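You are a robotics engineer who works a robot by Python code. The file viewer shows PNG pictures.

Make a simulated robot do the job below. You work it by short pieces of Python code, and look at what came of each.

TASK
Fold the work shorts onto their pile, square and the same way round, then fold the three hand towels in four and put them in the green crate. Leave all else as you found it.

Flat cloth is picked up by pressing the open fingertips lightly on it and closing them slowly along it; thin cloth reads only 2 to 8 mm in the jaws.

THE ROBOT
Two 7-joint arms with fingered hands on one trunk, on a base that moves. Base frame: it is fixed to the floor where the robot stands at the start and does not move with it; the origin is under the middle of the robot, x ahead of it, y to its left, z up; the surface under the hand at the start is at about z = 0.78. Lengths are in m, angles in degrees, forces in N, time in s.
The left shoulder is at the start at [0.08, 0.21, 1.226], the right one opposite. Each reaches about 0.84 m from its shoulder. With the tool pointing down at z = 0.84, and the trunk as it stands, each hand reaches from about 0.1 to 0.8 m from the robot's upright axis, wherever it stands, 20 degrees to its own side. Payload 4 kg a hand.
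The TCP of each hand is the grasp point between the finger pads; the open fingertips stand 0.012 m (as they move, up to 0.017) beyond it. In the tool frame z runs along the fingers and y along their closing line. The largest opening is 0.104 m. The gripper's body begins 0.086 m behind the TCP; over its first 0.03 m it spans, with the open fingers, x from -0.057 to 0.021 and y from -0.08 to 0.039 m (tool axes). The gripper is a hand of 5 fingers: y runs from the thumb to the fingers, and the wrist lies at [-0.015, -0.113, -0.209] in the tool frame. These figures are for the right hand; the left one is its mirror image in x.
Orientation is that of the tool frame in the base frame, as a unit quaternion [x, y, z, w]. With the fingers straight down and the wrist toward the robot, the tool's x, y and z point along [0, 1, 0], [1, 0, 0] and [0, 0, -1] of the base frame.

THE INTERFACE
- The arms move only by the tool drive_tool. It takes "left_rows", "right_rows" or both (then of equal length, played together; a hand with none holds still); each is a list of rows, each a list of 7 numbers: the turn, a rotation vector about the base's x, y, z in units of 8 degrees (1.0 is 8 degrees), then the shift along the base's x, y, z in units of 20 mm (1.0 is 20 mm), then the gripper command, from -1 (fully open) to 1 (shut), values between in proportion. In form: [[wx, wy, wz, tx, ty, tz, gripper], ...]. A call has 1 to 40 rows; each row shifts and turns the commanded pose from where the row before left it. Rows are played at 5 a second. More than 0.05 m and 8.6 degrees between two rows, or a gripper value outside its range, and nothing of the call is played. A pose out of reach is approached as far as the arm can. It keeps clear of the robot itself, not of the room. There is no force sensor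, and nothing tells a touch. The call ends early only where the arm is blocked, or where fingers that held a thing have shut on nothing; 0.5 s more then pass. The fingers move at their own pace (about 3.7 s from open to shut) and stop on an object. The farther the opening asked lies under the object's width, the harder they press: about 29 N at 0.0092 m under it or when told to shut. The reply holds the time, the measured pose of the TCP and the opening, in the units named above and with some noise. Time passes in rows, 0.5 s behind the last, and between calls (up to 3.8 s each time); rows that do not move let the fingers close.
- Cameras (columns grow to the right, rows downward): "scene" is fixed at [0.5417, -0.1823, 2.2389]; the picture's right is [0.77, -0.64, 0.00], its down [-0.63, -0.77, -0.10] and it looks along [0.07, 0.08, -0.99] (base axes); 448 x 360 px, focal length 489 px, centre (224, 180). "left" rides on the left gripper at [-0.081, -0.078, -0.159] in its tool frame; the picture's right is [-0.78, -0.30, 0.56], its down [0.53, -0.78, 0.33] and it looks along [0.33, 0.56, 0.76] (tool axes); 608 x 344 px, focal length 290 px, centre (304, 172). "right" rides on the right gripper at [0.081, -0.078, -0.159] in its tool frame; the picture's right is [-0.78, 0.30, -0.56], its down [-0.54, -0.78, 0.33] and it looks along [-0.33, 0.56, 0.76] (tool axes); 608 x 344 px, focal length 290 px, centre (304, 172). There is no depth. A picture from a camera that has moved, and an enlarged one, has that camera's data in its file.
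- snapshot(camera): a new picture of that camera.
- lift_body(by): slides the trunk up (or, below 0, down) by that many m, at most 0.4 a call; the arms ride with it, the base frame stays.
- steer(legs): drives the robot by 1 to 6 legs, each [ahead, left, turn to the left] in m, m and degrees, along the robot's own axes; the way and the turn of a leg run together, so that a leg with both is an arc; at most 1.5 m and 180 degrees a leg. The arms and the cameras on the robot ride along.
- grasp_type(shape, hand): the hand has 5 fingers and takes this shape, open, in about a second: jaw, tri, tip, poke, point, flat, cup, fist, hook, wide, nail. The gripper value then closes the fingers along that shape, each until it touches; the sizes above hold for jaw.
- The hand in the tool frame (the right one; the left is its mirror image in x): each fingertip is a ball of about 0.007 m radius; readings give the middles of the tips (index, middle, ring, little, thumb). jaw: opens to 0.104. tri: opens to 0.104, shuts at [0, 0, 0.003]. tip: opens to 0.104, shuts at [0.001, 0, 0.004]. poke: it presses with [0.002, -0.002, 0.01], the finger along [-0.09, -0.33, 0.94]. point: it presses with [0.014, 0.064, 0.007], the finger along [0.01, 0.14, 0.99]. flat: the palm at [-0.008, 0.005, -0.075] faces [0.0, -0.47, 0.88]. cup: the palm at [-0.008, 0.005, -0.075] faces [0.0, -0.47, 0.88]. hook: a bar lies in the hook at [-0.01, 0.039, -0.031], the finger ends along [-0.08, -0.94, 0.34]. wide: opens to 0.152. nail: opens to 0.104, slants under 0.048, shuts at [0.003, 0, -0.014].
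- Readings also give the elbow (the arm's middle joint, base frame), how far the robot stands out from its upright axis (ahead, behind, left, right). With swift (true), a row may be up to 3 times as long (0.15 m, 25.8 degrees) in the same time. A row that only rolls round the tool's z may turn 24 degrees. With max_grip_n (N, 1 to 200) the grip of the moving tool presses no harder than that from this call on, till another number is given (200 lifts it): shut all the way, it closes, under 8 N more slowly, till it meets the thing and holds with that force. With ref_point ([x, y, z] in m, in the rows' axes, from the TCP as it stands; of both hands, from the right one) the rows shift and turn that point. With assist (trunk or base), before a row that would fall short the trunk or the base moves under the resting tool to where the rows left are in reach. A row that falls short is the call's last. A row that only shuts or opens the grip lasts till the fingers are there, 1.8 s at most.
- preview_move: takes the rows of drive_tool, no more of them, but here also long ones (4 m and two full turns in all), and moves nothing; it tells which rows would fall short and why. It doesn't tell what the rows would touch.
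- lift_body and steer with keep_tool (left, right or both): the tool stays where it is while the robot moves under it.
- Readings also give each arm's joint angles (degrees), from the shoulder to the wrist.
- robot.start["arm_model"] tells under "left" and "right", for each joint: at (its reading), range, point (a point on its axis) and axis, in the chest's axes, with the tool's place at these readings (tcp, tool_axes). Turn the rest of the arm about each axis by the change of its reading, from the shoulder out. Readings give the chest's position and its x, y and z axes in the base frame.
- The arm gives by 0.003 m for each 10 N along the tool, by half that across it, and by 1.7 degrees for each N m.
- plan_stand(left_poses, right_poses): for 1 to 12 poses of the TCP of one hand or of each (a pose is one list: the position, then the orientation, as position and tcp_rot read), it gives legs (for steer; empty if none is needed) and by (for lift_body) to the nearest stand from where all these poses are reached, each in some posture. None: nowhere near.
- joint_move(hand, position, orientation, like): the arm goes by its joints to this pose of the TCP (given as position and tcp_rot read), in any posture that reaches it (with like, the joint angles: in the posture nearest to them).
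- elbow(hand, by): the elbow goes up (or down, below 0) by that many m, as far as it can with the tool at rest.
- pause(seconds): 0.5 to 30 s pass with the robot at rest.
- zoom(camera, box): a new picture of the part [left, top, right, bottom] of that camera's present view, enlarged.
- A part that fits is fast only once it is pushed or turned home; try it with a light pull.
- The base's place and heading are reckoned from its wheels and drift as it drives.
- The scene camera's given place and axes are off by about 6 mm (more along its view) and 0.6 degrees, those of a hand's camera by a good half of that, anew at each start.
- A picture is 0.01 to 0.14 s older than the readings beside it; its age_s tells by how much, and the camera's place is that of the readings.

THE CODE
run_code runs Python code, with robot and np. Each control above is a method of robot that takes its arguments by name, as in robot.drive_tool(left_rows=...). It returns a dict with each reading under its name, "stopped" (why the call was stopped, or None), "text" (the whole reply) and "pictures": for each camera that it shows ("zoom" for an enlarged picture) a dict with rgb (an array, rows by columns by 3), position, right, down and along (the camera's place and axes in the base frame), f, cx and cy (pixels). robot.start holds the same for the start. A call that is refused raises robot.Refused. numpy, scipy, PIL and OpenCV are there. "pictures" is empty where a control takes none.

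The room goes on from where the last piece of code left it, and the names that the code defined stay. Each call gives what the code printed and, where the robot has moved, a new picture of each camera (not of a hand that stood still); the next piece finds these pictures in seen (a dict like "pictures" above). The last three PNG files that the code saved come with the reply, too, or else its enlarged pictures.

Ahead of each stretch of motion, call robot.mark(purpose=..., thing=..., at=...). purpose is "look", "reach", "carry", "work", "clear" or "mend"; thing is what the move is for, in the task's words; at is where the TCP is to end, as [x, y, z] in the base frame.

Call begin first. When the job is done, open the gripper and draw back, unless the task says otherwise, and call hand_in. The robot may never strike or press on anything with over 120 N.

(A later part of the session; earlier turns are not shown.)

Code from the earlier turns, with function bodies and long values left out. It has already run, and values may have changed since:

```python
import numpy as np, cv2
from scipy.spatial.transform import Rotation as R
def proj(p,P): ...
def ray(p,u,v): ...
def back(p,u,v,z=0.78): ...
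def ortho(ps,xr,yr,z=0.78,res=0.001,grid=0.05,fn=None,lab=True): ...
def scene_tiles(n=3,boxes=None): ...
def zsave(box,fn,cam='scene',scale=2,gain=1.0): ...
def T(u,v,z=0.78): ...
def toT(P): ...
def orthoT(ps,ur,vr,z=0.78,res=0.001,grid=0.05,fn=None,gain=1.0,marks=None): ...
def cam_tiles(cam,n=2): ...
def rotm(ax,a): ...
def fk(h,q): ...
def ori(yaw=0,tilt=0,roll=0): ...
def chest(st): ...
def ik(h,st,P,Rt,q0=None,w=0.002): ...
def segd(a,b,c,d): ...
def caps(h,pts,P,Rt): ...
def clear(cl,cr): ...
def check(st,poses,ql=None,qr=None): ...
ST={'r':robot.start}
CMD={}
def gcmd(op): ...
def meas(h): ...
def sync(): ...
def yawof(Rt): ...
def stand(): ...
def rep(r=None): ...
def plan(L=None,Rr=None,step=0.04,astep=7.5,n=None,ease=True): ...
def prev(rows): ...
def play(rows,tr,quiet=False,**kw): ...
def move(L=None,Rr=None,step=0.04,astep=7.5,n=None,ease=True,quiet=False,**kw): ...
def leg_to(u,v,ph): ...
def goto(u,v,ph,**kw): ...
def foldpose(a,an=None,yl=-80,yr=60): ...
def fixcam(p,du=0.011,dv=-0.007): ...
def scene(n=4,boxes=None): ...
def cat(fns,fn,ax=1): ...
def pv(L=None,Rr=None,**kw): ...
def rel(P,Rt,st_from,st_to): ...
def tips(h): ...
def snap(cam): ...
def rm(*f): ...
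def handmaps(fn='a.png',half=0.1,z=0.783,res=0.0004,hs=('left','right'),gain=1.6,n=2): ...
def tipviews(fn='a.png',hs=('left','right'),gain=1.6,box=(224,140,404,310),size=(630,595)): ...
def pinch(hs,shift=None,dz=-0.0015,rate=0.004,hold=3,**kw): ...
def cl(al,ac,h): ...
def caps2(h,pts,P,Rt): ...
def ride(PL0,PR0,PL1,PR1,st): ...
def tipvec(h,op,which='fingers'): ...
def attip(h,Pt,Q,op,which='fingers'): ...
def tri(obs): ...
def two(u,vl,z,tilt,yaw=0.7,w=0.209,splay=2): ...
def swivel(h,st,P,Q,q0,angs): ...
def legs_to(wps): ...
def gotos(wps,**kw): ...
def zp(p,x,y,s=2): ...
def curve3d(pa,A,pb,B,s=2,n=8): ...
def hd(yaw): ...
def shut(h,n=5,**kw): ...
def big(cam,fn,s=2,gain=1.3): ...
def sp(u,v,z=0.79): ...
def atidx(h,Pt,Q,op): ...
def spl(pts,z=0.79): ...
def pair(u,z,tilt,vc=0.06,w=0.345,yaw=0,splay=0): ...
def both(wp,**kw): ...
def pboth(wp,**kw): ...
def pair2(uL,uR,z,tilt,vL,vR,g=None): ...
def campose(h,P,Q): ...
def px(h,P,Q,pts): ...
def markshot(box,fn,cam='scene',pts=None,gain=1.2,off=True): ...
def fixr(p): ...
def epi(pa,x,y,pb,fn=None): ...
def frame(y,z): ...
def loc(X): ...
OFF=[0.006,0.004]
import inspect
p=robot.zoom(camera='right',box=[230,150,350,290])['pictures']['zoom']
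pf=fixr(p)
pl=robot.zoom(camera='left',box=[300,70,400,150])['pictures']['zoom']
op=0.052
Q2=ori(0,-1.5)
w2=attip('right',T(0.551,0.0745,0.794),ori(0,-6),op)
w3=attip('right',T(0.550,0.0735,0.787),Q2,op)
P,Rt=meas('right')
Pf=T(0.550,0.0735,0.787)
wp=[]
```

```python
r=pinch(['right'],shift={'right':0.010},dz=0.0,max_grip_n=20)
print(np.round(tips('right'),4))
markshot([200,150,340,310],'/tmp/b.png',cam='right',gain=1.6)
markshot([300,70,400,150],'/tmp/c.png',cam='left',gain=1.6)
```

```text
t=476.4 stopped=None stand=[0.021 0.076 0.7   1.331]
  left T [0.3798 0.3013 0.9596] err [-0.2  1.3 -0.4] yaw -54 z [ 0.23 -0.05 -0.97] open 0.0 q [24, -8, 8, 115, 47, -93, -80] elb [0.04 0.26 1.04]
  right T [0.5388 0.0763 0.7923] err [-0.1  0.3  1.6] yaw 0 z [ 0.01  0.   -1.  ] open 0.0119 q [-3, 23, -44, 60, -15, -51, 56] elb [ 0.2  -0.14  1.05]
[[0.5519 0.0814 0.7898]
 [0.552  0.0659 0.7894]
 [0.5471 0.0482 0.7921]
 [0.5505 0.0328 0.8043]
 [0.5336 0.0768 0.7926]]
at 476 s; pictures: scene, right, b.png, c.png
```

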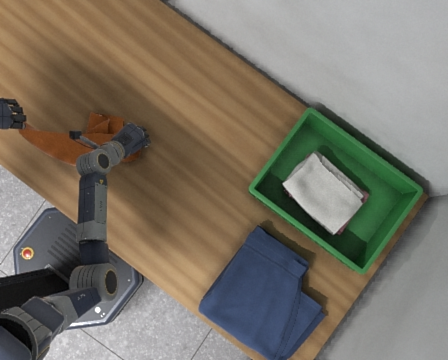

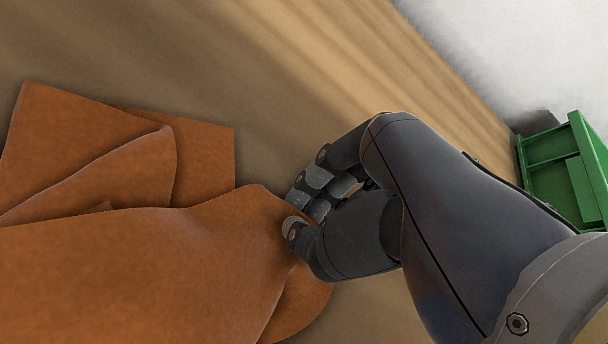

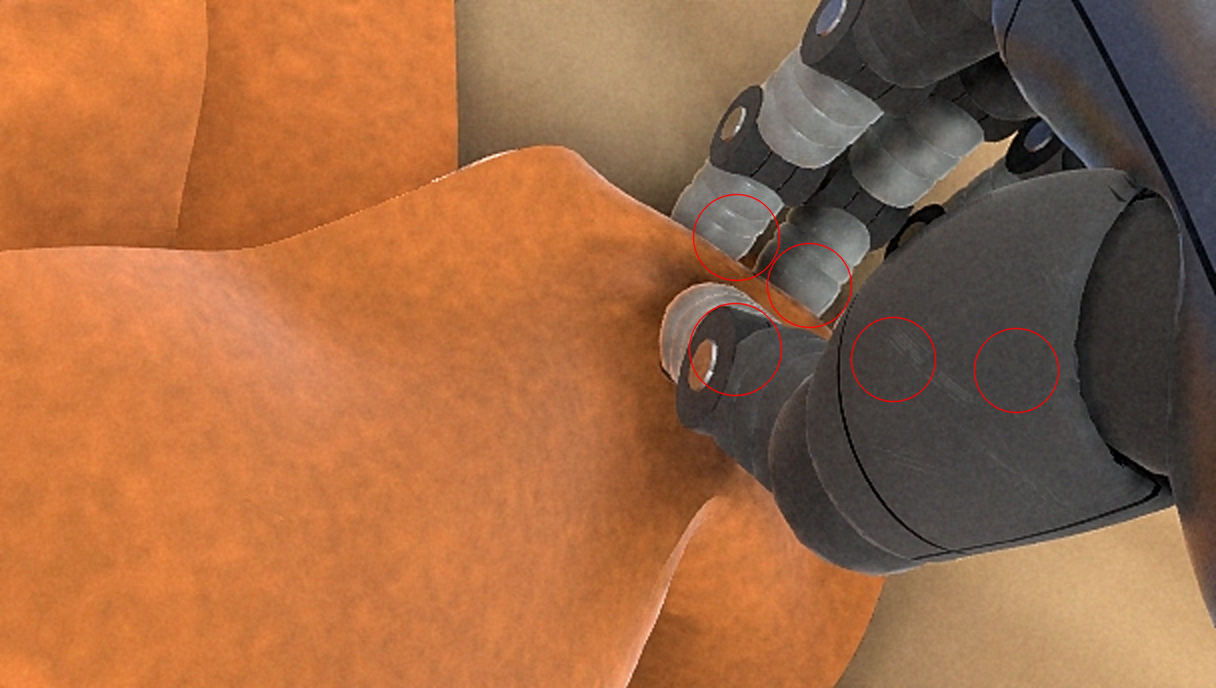

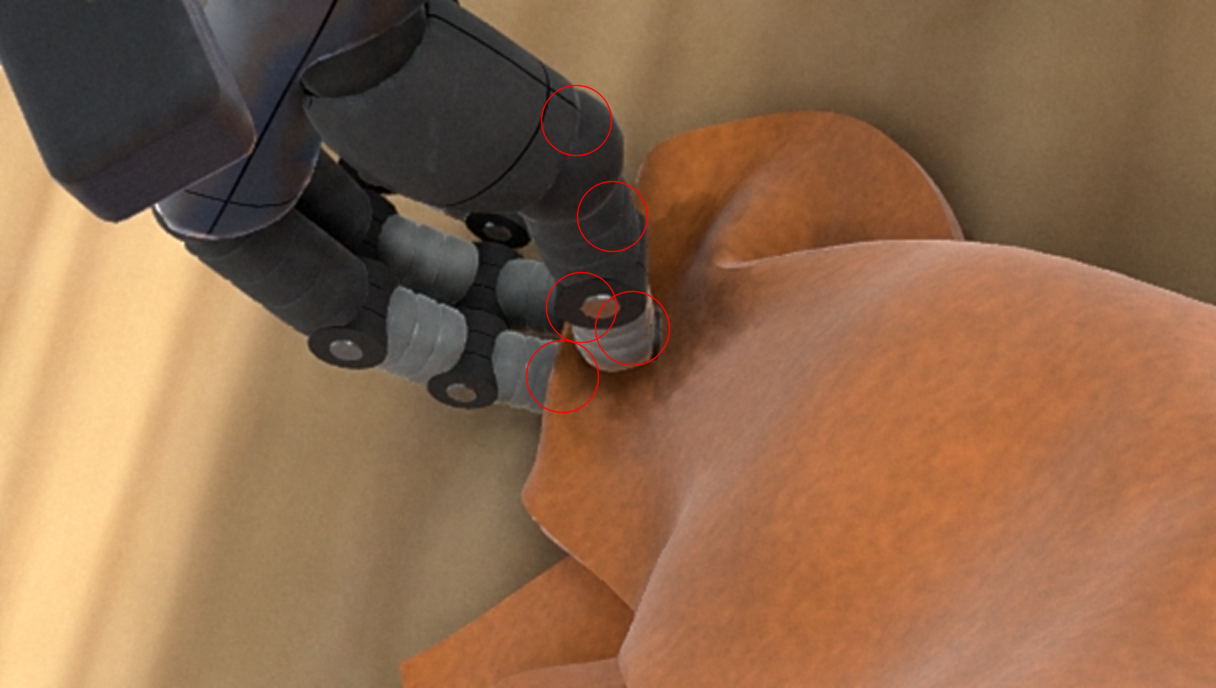

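```python
L=[(T(0.385,0.298,0.968),ori(-50,10,8),None),(T(0.42,0.275,1.04),ori(-28,10,4),None),(T(0.455,0.238,1.125),ori(0,10,0),None)]
Rr=[(T(0.537,0.072,0.83),ori(0,2),None),(T(0.51,0.0,0.97),ori(0,5),None),(T(0.455,-0.112,1.125),ori(0,10),None)]
ok='every row' in pv(L,Rr,step=[0.015,0.03,0.03])['text']
for a,b in zip(L,Rr): print(np.linalg.norm(a[0]-b[0]))
r0=ST['r']
check(stand(),[(a[0],a[1],b[0],b[1]) for a,b in zip(L,Rr)],np.array(r0['left_joint angles']),np.array(r0['right_joint angles']))
```

```text
17 rows: every row is in reach
0.30532605522621226
0.29769951293208397
0.35000000000000003
L [ 24.  -7.   7. 116.  46. -92. -76.] 0.000 0 elb [0.04 0.26 1.04] | R [ -0.  21. -44.  69. -16. -57.  52.] 0.000 0 elb [ 0.19 -0.14  1.05] clr 0.096
L [ 17.  -1.  -0. 128.  29. -88. -37.] 0.000 0 elb [0.07 0.28 1.03] | R [ 11.  13. -39. 103. -12. -76.  29.] 0.000 0 elb [ 0.15 -0.15  1.04] clr 0.145
L [  -2.   20.   -9.  130.   -5. -103.    7.] 0.000 0 elb [0.18 0.29 1.04] | R [  25.   21.  -29.  132.    5. -103.   10.] 0.000 0 elb [ 0.18 -0.18  1.04] clr 0.138
at 476 s; pictures: scene
```

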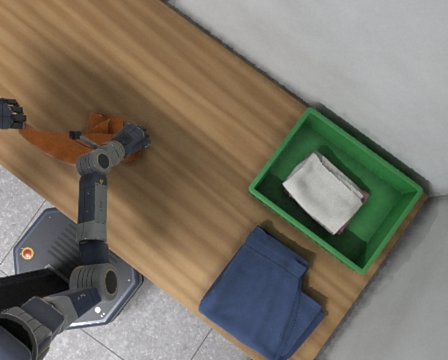

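```python
robot.mark(purpose='carry',thing='orange hand towel',at=T(0.455,-0.112,1.125).tolist())
L=[(T(0.385,0.298,0.968),ori(-50,10,8),None),(T(0.42,0.275,1.04),ori(-28,11,4),None),(T(0.455,0.238,1.125),ori(0,14,0),None)]
Rr=[(T(0.537,0.072,0.83),ori(0,2),None),(T(0.51,0.0,0.97),ori(0,7),None),(T(0.455,-0.112,1.125),ori(0,14),None)]
r=move(L,Rr,step=[0.015,0.03,0.03])
big('left','/tmp/b.png',gain=1.1); big('right','/tmp/c.png',gain=1.1)
markshot([0,60,220,260],'/tmp/a.png')
```

```text
t=480.3 stopped=None stand=[0.021 0.076 0.7   1.331]
  left T [0.4561 0.2389 1.1244] err [ 1.1  0.9 -0.6] yaw -0 z [ 0.25 -0.   -0.97] open 0.0 q [3, 15, -13, 133, -5, -97, 8] elb [0.15 0.29 1.04]
  right T [ 0.4552 -0.1131  1.1246] err [ 0.2 -1.1 -0.4] yaw 0 z [ 0.24 -0.   -0.97] open 0.0116 q [27, 16, -30, 134, 3, -97, 8] elb [ 0.15 -0.17  1.04]
at 482 s; pictures: scene, right, left, b.png, c.png, a.png
```

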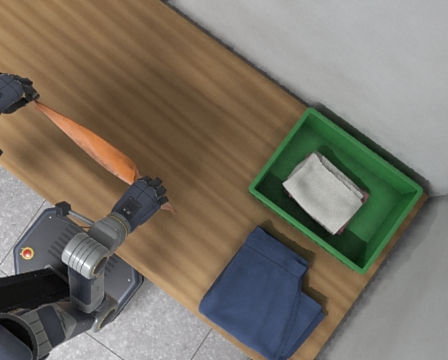

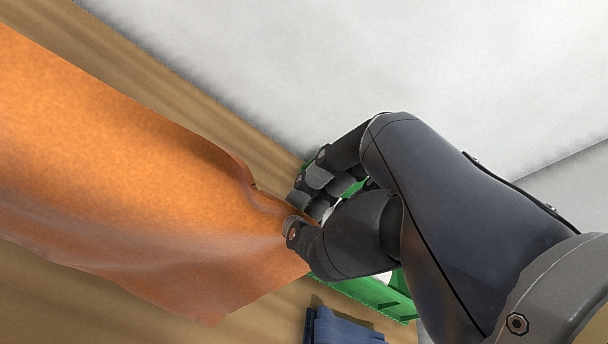

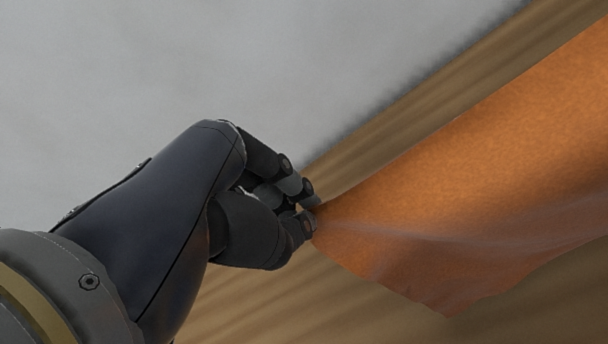

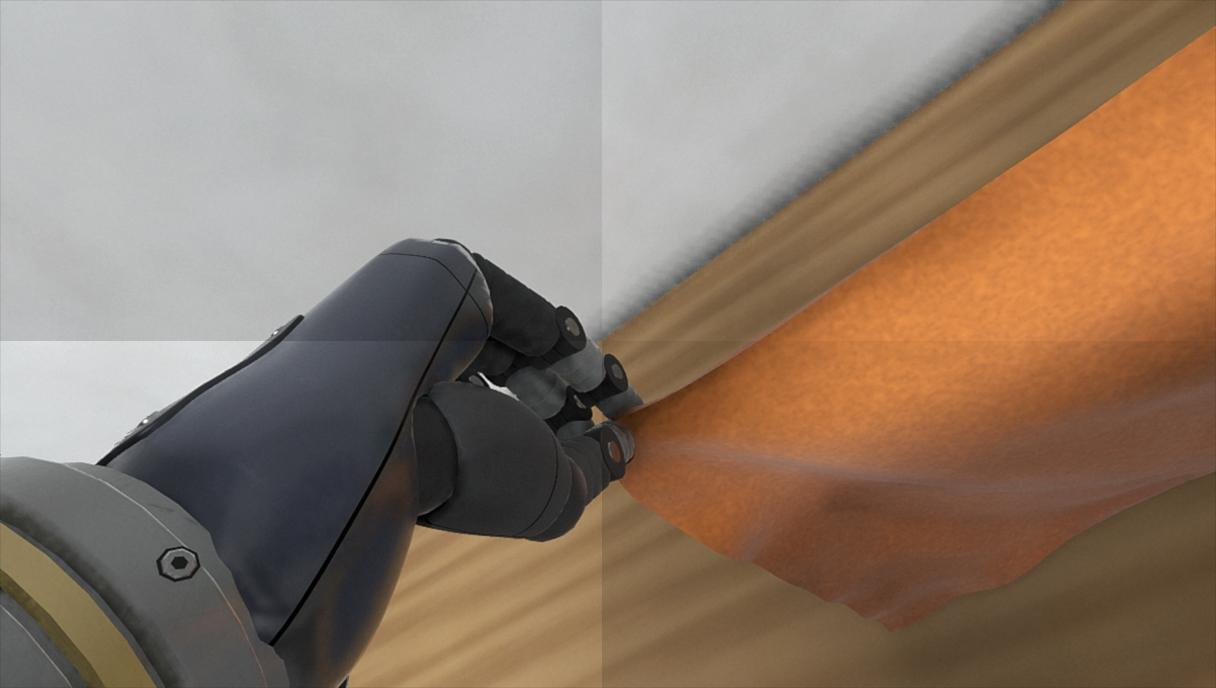

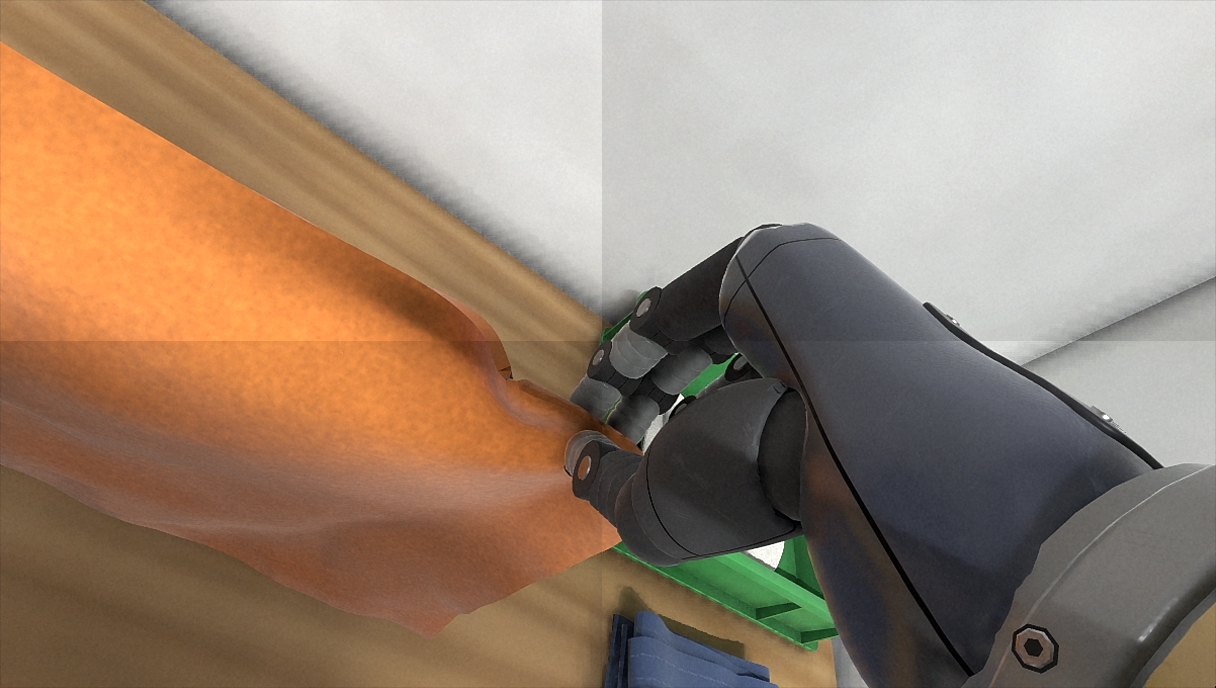

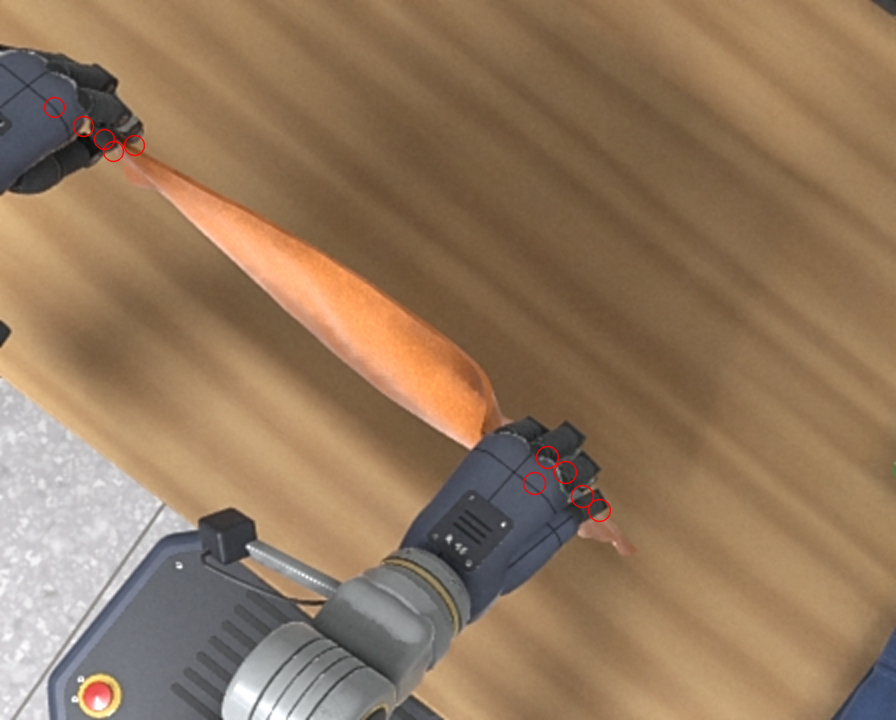

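```python
pl=robot.snapshot(camera='left')['pictures']['left']; pr=fixr(robot.snapshot(camera='right')['pictures']['right'])
ps=markshot([0,60,220,260],'/tmp/a.png')
print('left low',tri([(pl,446.5,316),(ps,140/2,183/2)]))
print('right low',tri([(pr,216.5,320),(ps,633/2,555/2)]))
for u in (0.45,0.46,0.47):
    for nm,p,q in (('L',pl,(446.5,316)),('R',pr,(216.5,320))):
        d=ray(p,*q); o=p['position']; t=(u-toT(o)[0])/toT(d)[0]; print(u,nm,np.round(toT(o+t*d),3))
print(tips('left')); print(tips('right'))
```

```text
left low (array([0.42757215, 0.22512093, 1.03351923]), [0.034, 0.034])
right low (array([ 0.45032798, -0.16401636,  0.90207356]), [0.0044, 0.0044])
0.45 L [0.45  0.231 0.864]
0.45 R [ 0.45  -0.157  0.914]
0.46 L [0.46  0.237 0.828]
0.46 R [ 0.46  -0.168  0.883]
0.47 L [0.47  0.244 0.792]
0.47 R [ 0.47  -0.179  0.851]
[[0.46876859 0.23171389 1.12228329]
 [0.45966391 0.2492642  1.12352887]
 [0.45851289 0.26577108 1.1239139 ]
 [0.457401   0.28179408 1.13669345]
 [0.45744654 0.2388769  1.1243333 ]]
[[ 0.46933156 -0.10812793  1.12406447]
 [ 0.46868092 -0.1234272   1.12476375]
 [ 0.46328308 -0.1411323   1.12635521]
 [ 0.46293018 -0.15669838  1.13876902]
 [ 0.45131967 -0.1118572   1.12487354]]
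at 483 s; pictures: a.png
```

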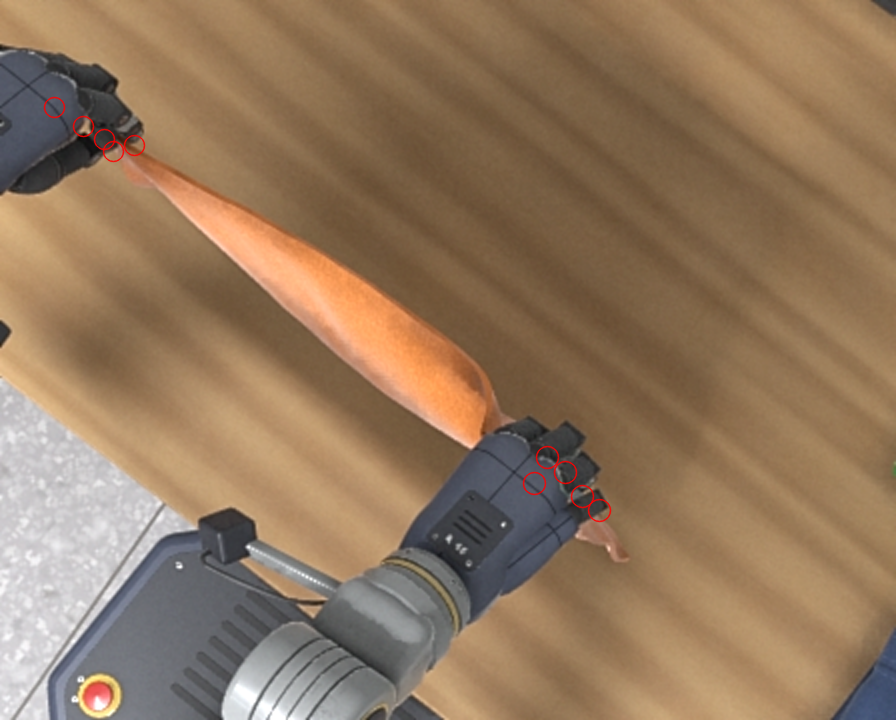

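```python
vL,vR=0.238,-0.111
def pp(uL,zL,uR,zR,t,g=None): return (T(uL,vL,zL),ori(0,t),g),(T(uR,vR,zR),ori(0,t),g)
wp=[pp(0.43,1.09,0.43,1.058,14),pp(0.50,1.058,0.495,1.027,8),pp(0.60,0.988,0.586,0.959,0),pp(0.712,0.89,0.689,0.868,-6)]
wf=[pp(0.645,0.91,0.64,0.88,2),pp(0.57,0.89,0.58,0.862,12),pp(0.515,0.845,0.535,0.83,20),pp(0.48,0.81,0.512,0.808,24)]
r0=ST['r']
check(stand(),[(a[0],a[1],b[0],b[1]) for a,b in wp+wf],np.array(r0['left_joint angles']),np.array(r0['right_joint angles']))
print(pboth(wp+wf,step=0.03))
```

```text
L [  2.   2. -14. 136.  -8. -87.   8.] 0.000 0 elb [0.09 0.29 1.03] | R [ 27.  -8. -26. 135.  -3. -76.  -2.] 0.000 0 elb [ 0.04 -0.11  1.04] clr 0.140
L [  3.  14. -12. 117.  -4. -87.   8.] 0.000 0 elb [0.15 0.29 1.04] | R [ 24.   8. -27. 118.   0. -80.   5.] 0.000 0 elb [ 0.12 -0.15  1.03] clr 0.140
L [  2.  29. -11.  85.   0. -77.   8.] 0.000 0 elb [0.22 0.3  1.06] | R [ 18.  24. -25.  87.   5. -73.   9.] 0.000 0 elb [ 0.2  -0.17  1.05] clr 0.140
L [ -2.  53.  -9.  29.   3. -51.   7.] 0.000 0 elb [0.32 0.28 1.13] | R [  8.  46. -22.  38.  12. -52.   8.] 0.000 0 elb [ 0.3  -0.17  1.11] clr 0.140
L [  0.  30.  -9.  66.  -1. -58.   9.] 0.000 0 elb [0.23 0.29 1.06] | R [ 13.  28. -22.  65.   5. -53.   9.] 0.000 0 elb [ 0.22 -0.17  1.06] clr 0.139
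L [  1.   8.  -9.  85.  -6. -45.  10.] 0.000 0 elb [0.12 0.29 1.03] | R [ 17.   9. -21.  80.  -2. -40.   6.] 0.000 0 elb [ 0.13 -0.15  1.03] clr 0.139
L [  2.  -7. -10.  87. -15. -24.  16.] 0.000 0 elb [0.04 0.29 1.04] | R [ 18.  -4. -18.  82.  -2. -21.   0.] 0.000 0 elb [ 0.06 -0.13  1.03] clr 0.139
L [ 15. -14. -18.  82. -24.  -8.  21.] 0.000 0 elb [0.   0.27 1.04] | R [ 14.  -9. -12.  79.   2.  -9.  -5.] 0.000 0 elb [ 0.03 -0.12  1.04] clr 0.140
25 rows: every row is in reach
True
at 483 s; pictures: scene
```

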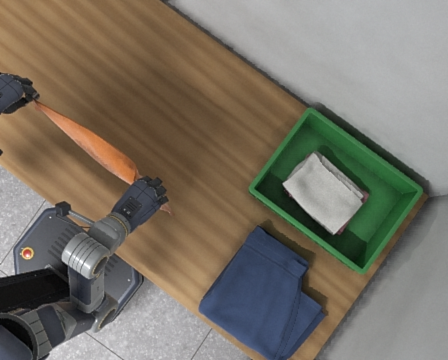

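```python
wp=[pp(0.425,1.09,0.425,1.058,14),pp(0.495,1.058,0.49,1.027,9),pp(0.595,0.988,0.581,0.959,3),pp(0.705,0.89,0.682,0.868,-1)]
robot.mark(purpose='work',thing='orange hand towel',at=wp[-1][1][0].tolist())
r=both(wp,step=0.028)
S=scene()
orthoT(S,(0.3,0.85),(-0.3,0.35),z=0.783,fn='/tmp/a.png',gain=1.2)
big('left','/tmp/b.png',gain=1.1); big('right','/tmp/c.png',gain=1.1)
```

```text
t=486.5 stopped=None stand=[0.021 0.076 0.7   1.331]
  left T [0.7056 0.2393 0.8894] err [ 0.6  1.3 -0.6] yaw -0 z [-0.02 -0.   -1.  ] open 0.0 q [1, 45, -12, 41, 4, -50, 9] elb [0.29 0.29 1.1 ]
  right T [ 0.6824 -0.1117  0.8677] err [ 0.4 -0.7 -0.3] yaw 0 z [-0.01 -0.   -1.  ] open 0.0109 q [13, 40, -30, 48, 11, -49, 13] elb [ 0.27 -0.18  1.09]
at 487 s; pictures: scene, right, left, a.png, b.png, c.png
```

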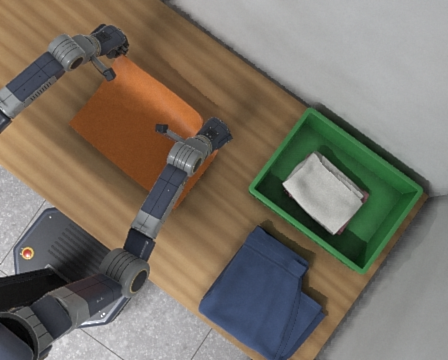

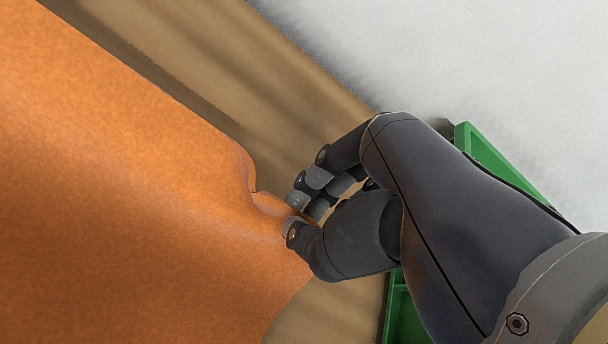

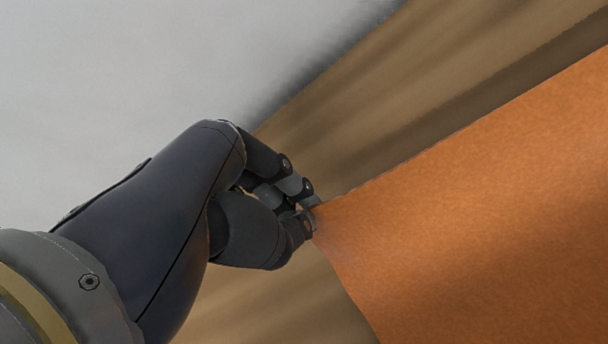

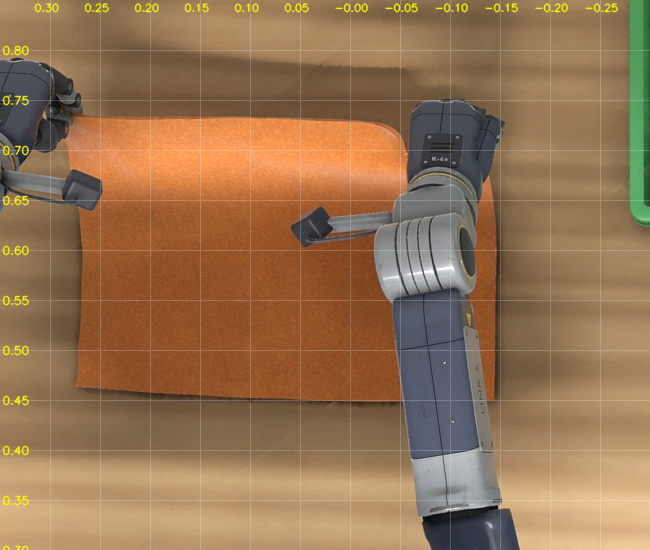

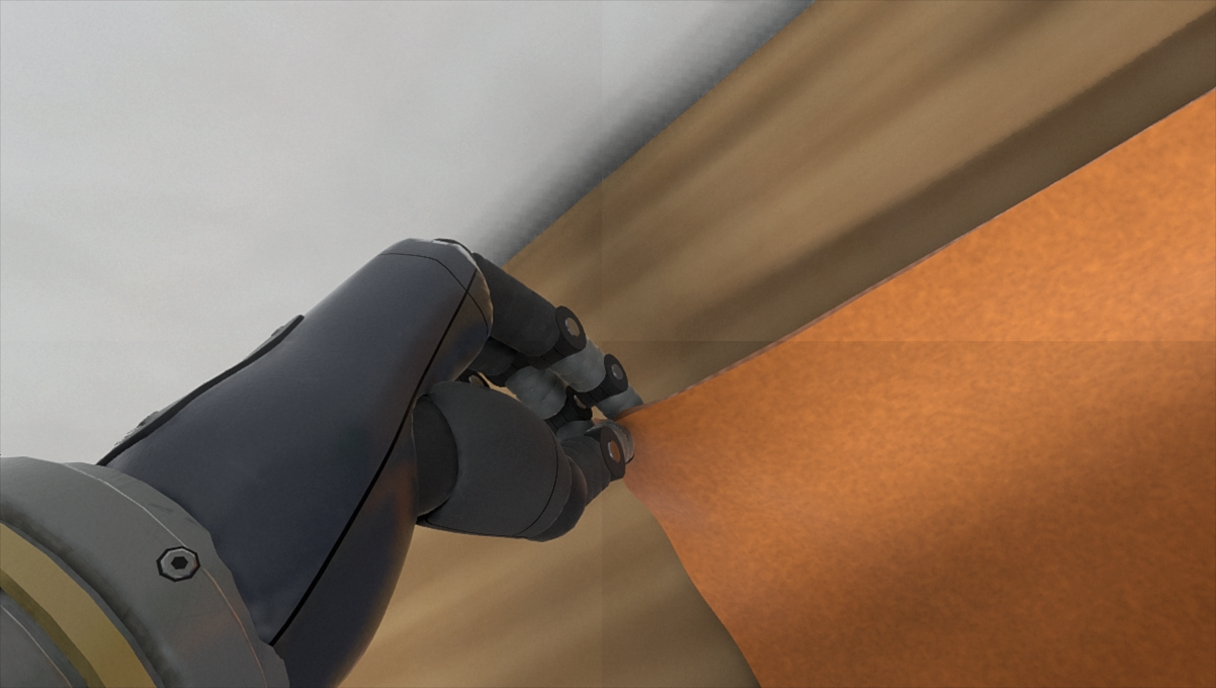

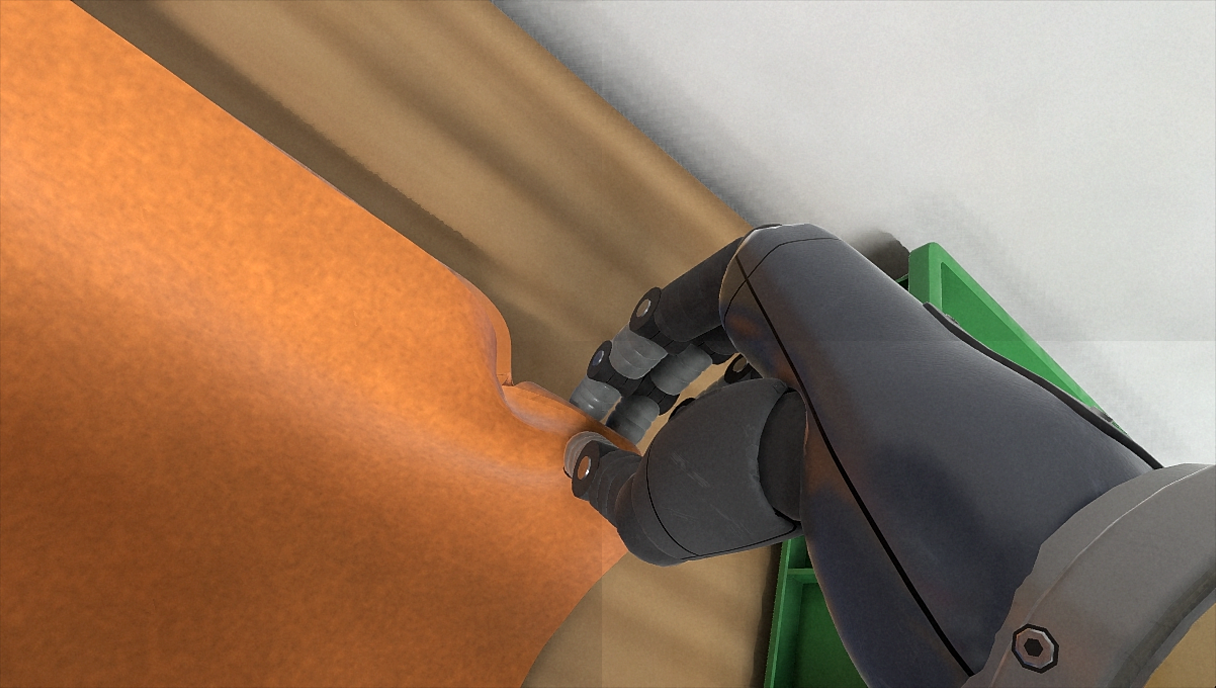

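```python
ps=markshot([60,10,160,150],'/tmp/a.png',gain=1.6)
ps2=markshot([150,100,250,220],'/tmp/b.png',gain=1.6)
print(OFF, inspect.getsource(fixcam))
print(np.round(tips('left'),3)); print(np.round(tips('right'),3))
```

```text
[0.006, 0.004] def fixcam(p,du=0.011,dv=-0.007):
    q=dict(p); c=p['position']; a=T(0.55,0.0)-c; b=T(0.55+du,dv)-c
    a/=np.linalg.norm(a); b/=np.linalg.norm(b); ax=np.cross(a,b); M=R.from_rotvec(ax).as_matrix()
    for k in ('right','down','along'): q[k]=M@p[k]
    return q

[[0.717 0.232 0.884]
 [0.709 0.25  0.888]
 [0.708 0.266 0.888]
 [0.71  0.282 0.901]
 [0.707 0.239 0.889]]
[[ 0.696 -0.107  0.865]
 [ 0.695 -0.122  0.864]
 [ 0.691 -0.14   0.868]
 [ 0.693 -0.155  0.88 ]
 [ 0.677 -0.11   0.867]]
at 487 s; pictures: a.png, b.png
```

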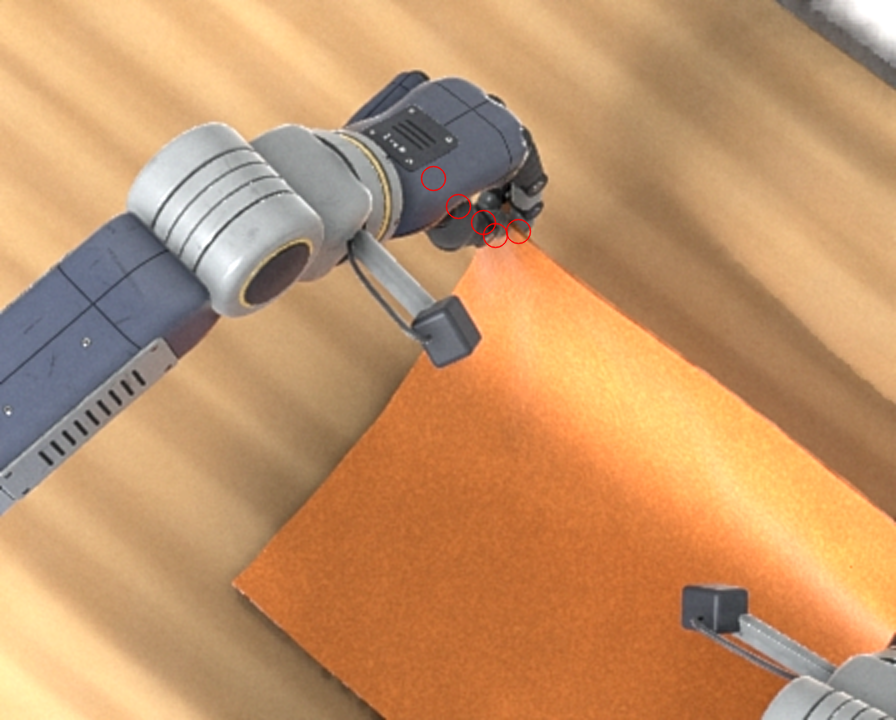

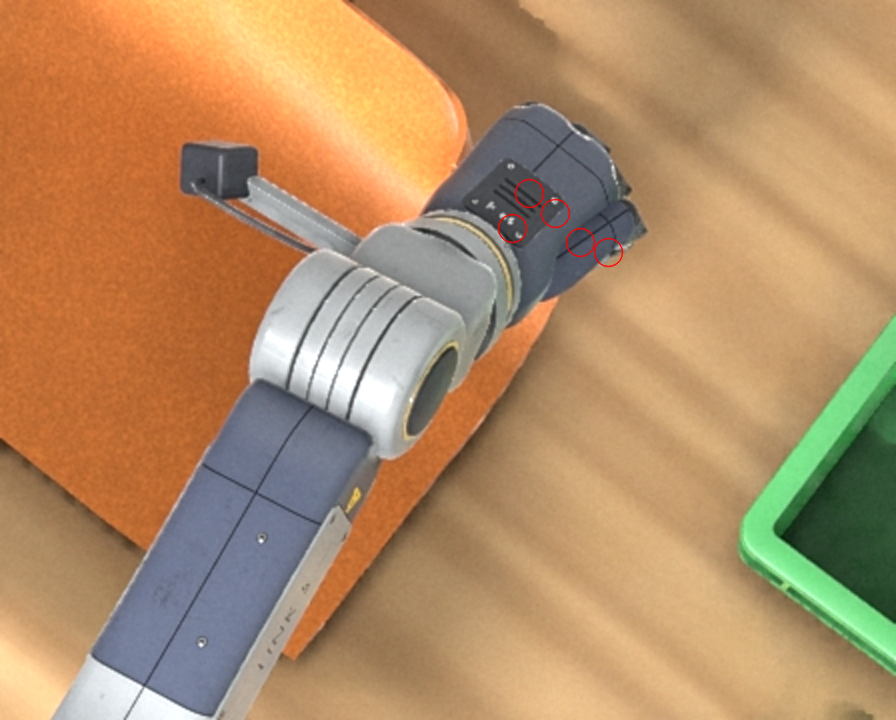

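```python
def pq(uL,vL_,zL,uR,vR_,zR,t,g=None): return (T(uL,vL_,zL),ori(0,t),g),(T(uR,vR_,zR),ori(0,t),g)
wf=[pq(0.64,0.248,0.91,0.632,-0.101,0.882,4),pq(0.565,0.256,0.89,0.568,-0.094,0.864,10),pq(0.505,0.260,0.845,0.518,-0.091,0.834,14)]
print(pboth(wf,step=0.028))
robot.mark(purpose='work',thing='orange hand towel',at=T(0.487,-0.091,0.81).tolist())
r=both(wf,step=0.028)
S=scene()
orthoT(S,(0.3,0.75),(-0.25,0.35),z=0.783,fn='/tmp/a.png',gain=1.2,res=0.0007)
pl=markshot([0,0,608,344],'/tmp/b.png',cam='left',gain=1.1); pr=markshot([0,0,608,344],'/tmp/c.png',cam='right',gain=1.1)
```

```text
10 rows: every row is in reach
True
t=489.1 stopped=None stand=[0.021 0.076 0.7   1.331]
  left T [0.5052 0.2614 0.8447] err [ 0.2  1.4 -0.3] yaw 0 z [ 0.23 -0.   -0.97] open 0.0 q [10, -6, -11, 90, -2, -33, 1] elb [0.04 0.28 1.03]
  right T [ 0.518  -0.0917  0.8338] err [-0.  -0.7 -0.2] yaw -0 z [ 0.24 -0.   -0.97] open 0.0092 q [26, -5, -28, 86, -8, -30, 7] elb [ 0.06 -0.12  1.03]
at 489 s; pictures: scene, right, left, a.png, b.png, c.png
```

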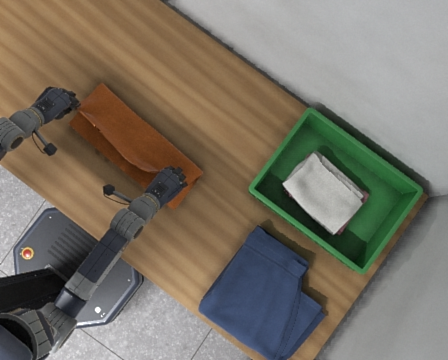

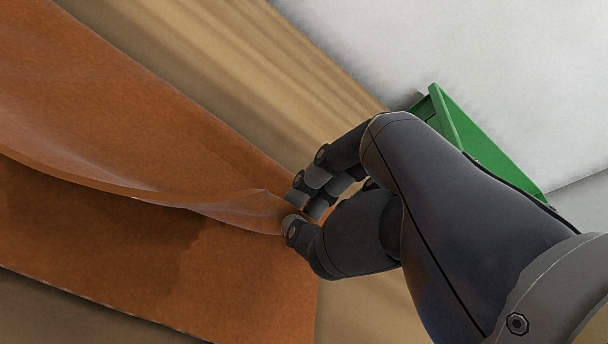

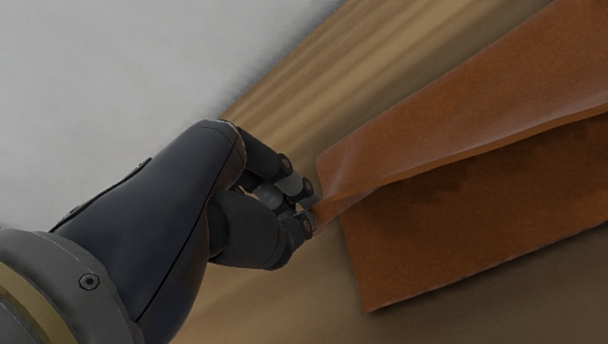

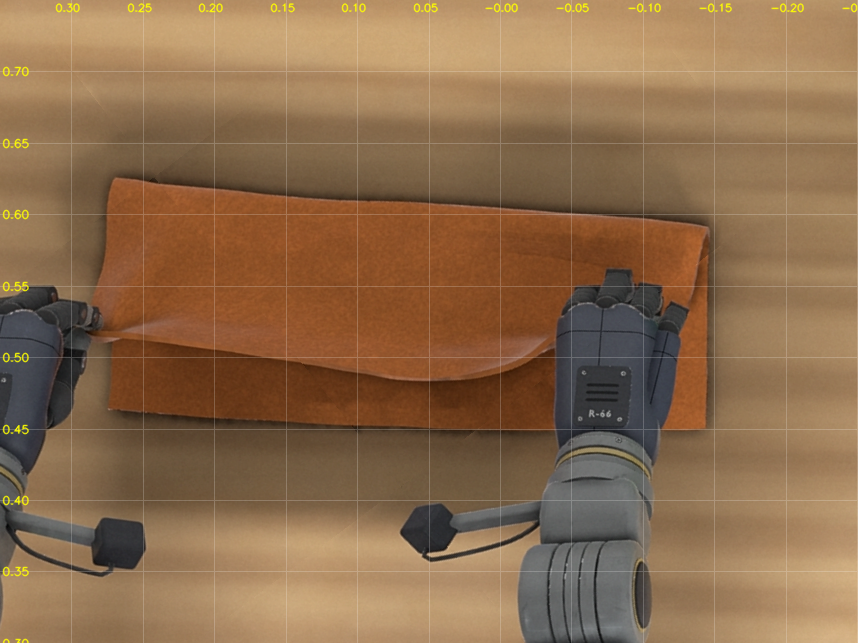

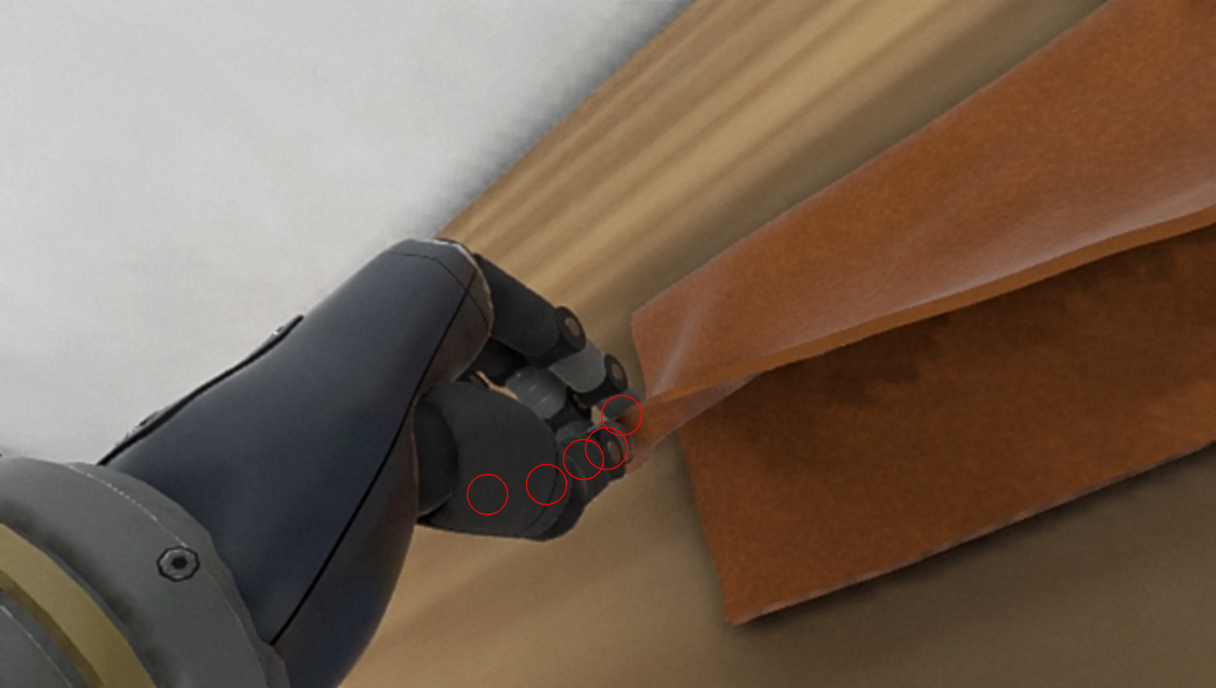

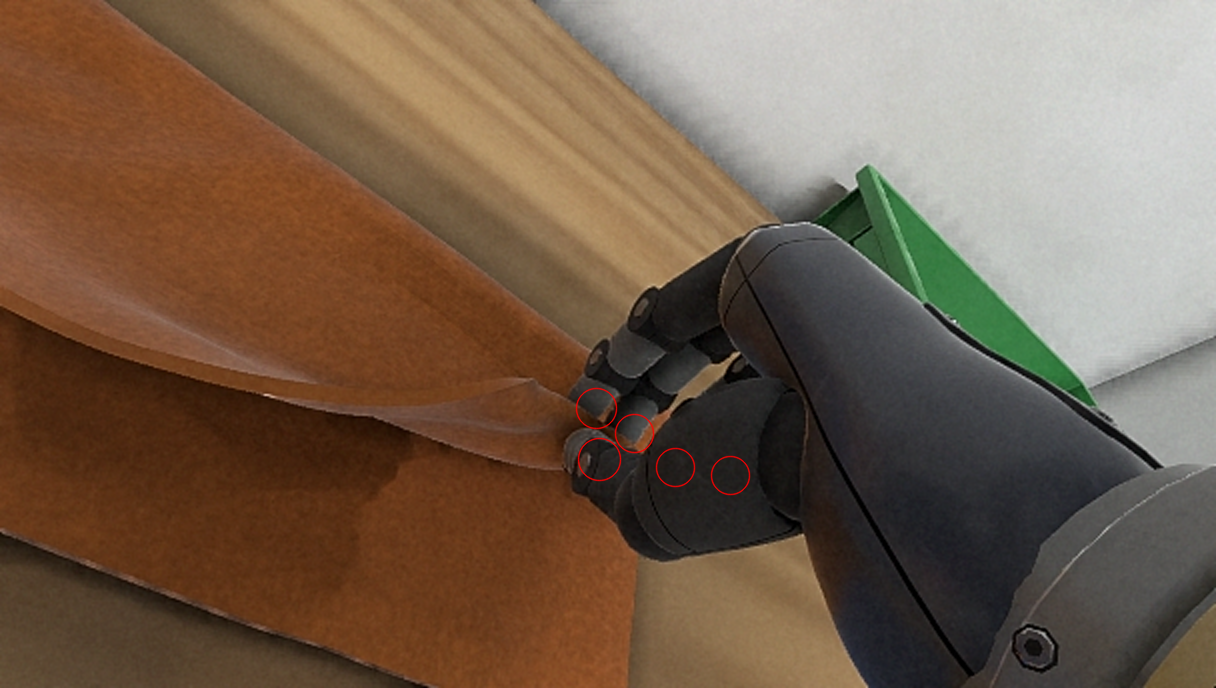

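```python
prf=fixr(pr)
print('L corner',np.round(toT(back(pl,730/2,623/2,0.783)),4),'side',np.round(toT(back(pl,680/2,435/2,0.783)),4),'edge',np.round(toT(back(pl,1210/2,442/2,0.783)),4),'apex',np.round(toT(back(pl,632/2,316/2,0.795)),4))
print('R edge',np.round(toT(back(prf,0,531/2,0.783)),4),np.round(toT(back(prf,400/2,682/2,0.783)),4),'side',np.round(toT(back(prf,636/2,570/2,0.783)),4),np.round(toT(back(prf,628/2,685/2,0.783)),4),'apex',np.round(toT(back(prf,580/2,343/2,0.795)),4),np.round(toT(back(prf,140/2,35/2,0.795)),4))
print(np.round(tips('left'),3)); print(np.round(tips('right'),3))
markshot([230,140,380,290],'/tmp/b.png',cam='right',gain=1.6); markshot([270,130,420,270],'/tmp/c.png',cam='left',gain=1.8)
```

```text
L corner [0.464  0.2636 0.783 ] side [0.544  0.2605 0.783 ] edge [0.4572 0.122  0.783 ] apex [0.6165 0.2613 0.795 ]
R edge [0.4489 0.0282 0.783 ] [ 0.449  -0.0733  0.783 ] side [ 0.5159 -0.1519  0.783 ] [ 0.4733 -0.1546  0.783 ] apex [ 0.6007 -0.0937  0.795 ] [0.6055 0.1095 0.795 ]
[[0.518 0.254 0.842]
 [0.509 0.272 0.844]
 [0.507 0.288 0.844]
 [0.506 0.304 0.857]
 [0.507 0.261 0.845]]
[[ 0.533 -0.086  0.833]
 [ 0.532 -0.103  0.833]
 [ 0.526 -0.121  0.836]
 [ 0.526 -0.135  0.848]
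 [ 0.514 -0.091  0.832]]
at 489 s; pictures: b.png, c.png
```

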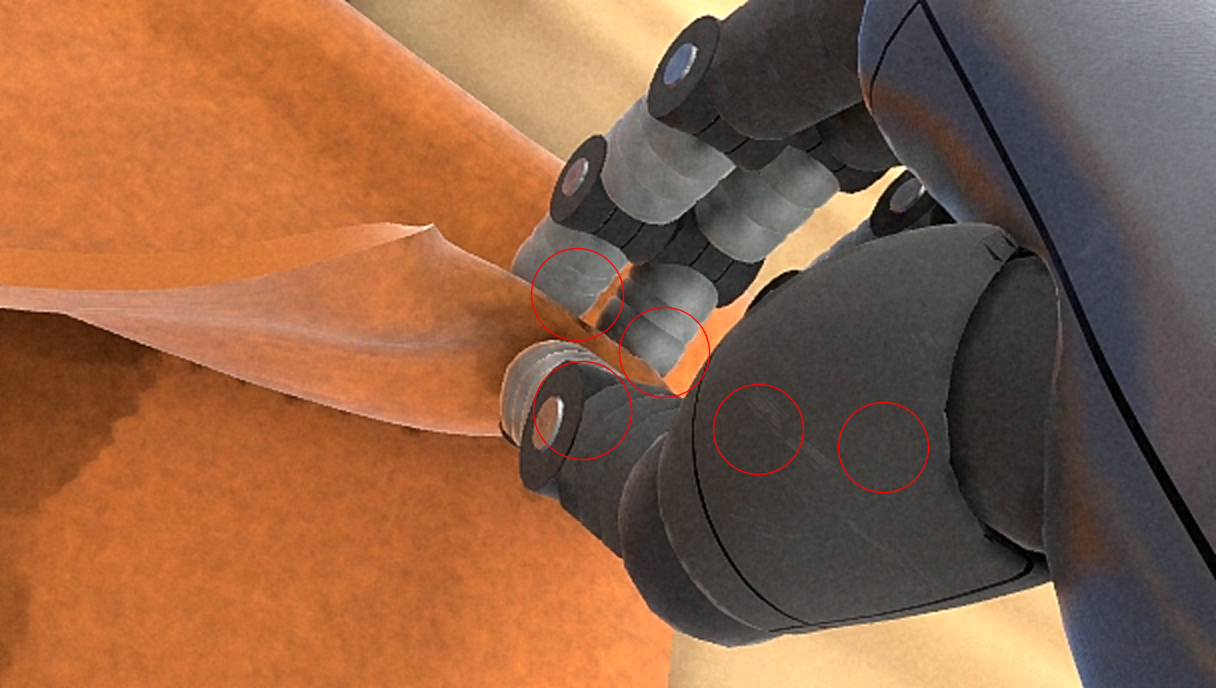

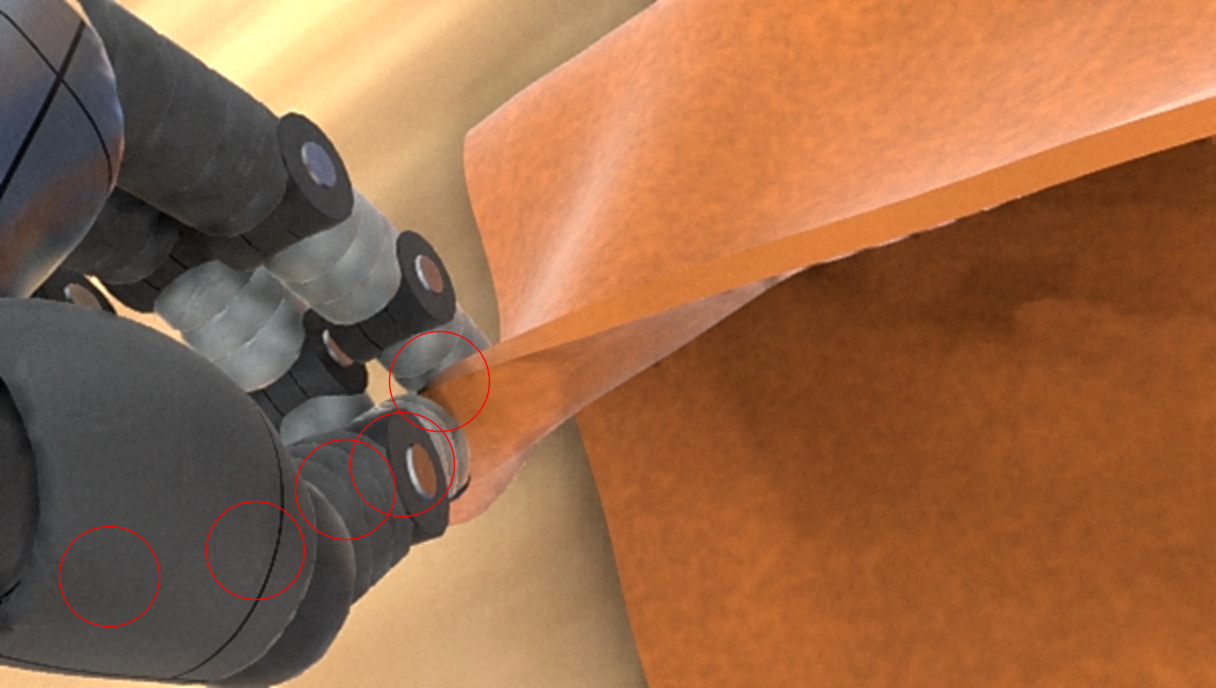

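```python
wf=[pq(0.488,0.259,0.822,0.504,-0.092,0.818,15),pq(0.478,0.257,0.807,0.495,-0.094,0.807,15)]
r=both(wf,step=0.015)
robot.mark(purpose='clear',thing='orange hand towel',at=T(0.465,-0.094,0.806).tolist())
g=gcmd(0.036)
wo=[pq(0.466,0.257,0.806,0.485,-0.094,0.806,13,gcmd(0.022)),pq(0.452,0.257,0.806,0.468,-0.095,0.806,10,g)]
r=both(wo,n=7,ease=False)
print(np.round(tips('left'),3)); print(np.round(tips('right'),3))
S=scene()
orthoT(S,(0.3,0.75),(-0.25,0.35),z=0.783,fn='/tmp/a.png',gain=1.2,res=0.0007)
markshot([180,100,400,320],'/tmp/b.png',cam='right',gain=1.6); markshot([230,110,450,310],'/tmp/c.png',cam='left',gain=1.8)
```

```text
t=491.2 stopped=None stand=[0.021 0.076 0.7   1.331]
  left T [0.4785 0.2575 0.8061] err [ 0.5  0.5 -0.9] yaw -0 z [ 0.25 -0.01 -0.97] open 0.0 q [10, -11, -10, 85, -2, -23, 1] elb [0.02 0.28 1.04]
  right T [ 0.495  -0.0949  0.8073] err [ 0.  -0.9  0.3] yaw 0 z [ 0.26 -0.   -0.97] open 0.0088 q [26, -9, -25, 84, -6, -24, 3] elb [ 0.04 -0.11  1.04]
t=493.1 stopped=None stand=[0.021 0.076 0.7   1.331]
  left T [0.4525 0.2581 0.8047] err [ 0.5  1.1 -1.3] yaw -0 z [ 0.17 -0.   -0.98] open 0.0408 q [9, -13, -10, 89, -2, -29, 0] elb [0.01 0.27 1.04]
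  right T [ 0.4679 -0.0958  0.8064] err [-0.1 -0.8  0.4] yaw 0 z [ 0.17 -0.   -0.98] open 0.0343 q [25, -12, -24, 88, -5, -30, 0] elb [ 0.02 -0.11  1.04]
[[0.481 0.252 0.806]
 [0.482 0.269 0.807]
 [0.477 0.285 0.809]
 [0.478 0.3   0.822]
 [0.427 0.259 0.797]]
[[ 0.493 -0.09   0.807]
 [ 0.493 -0.106  0.806]
 [ 0.494 -0.123  0.811]
 [ 0.493 -0.139  0.823]
 [ 0.444 -0.097  0.799]]
at 493 s; pictures: scene, right, left, a.png, b.png, c.png
```

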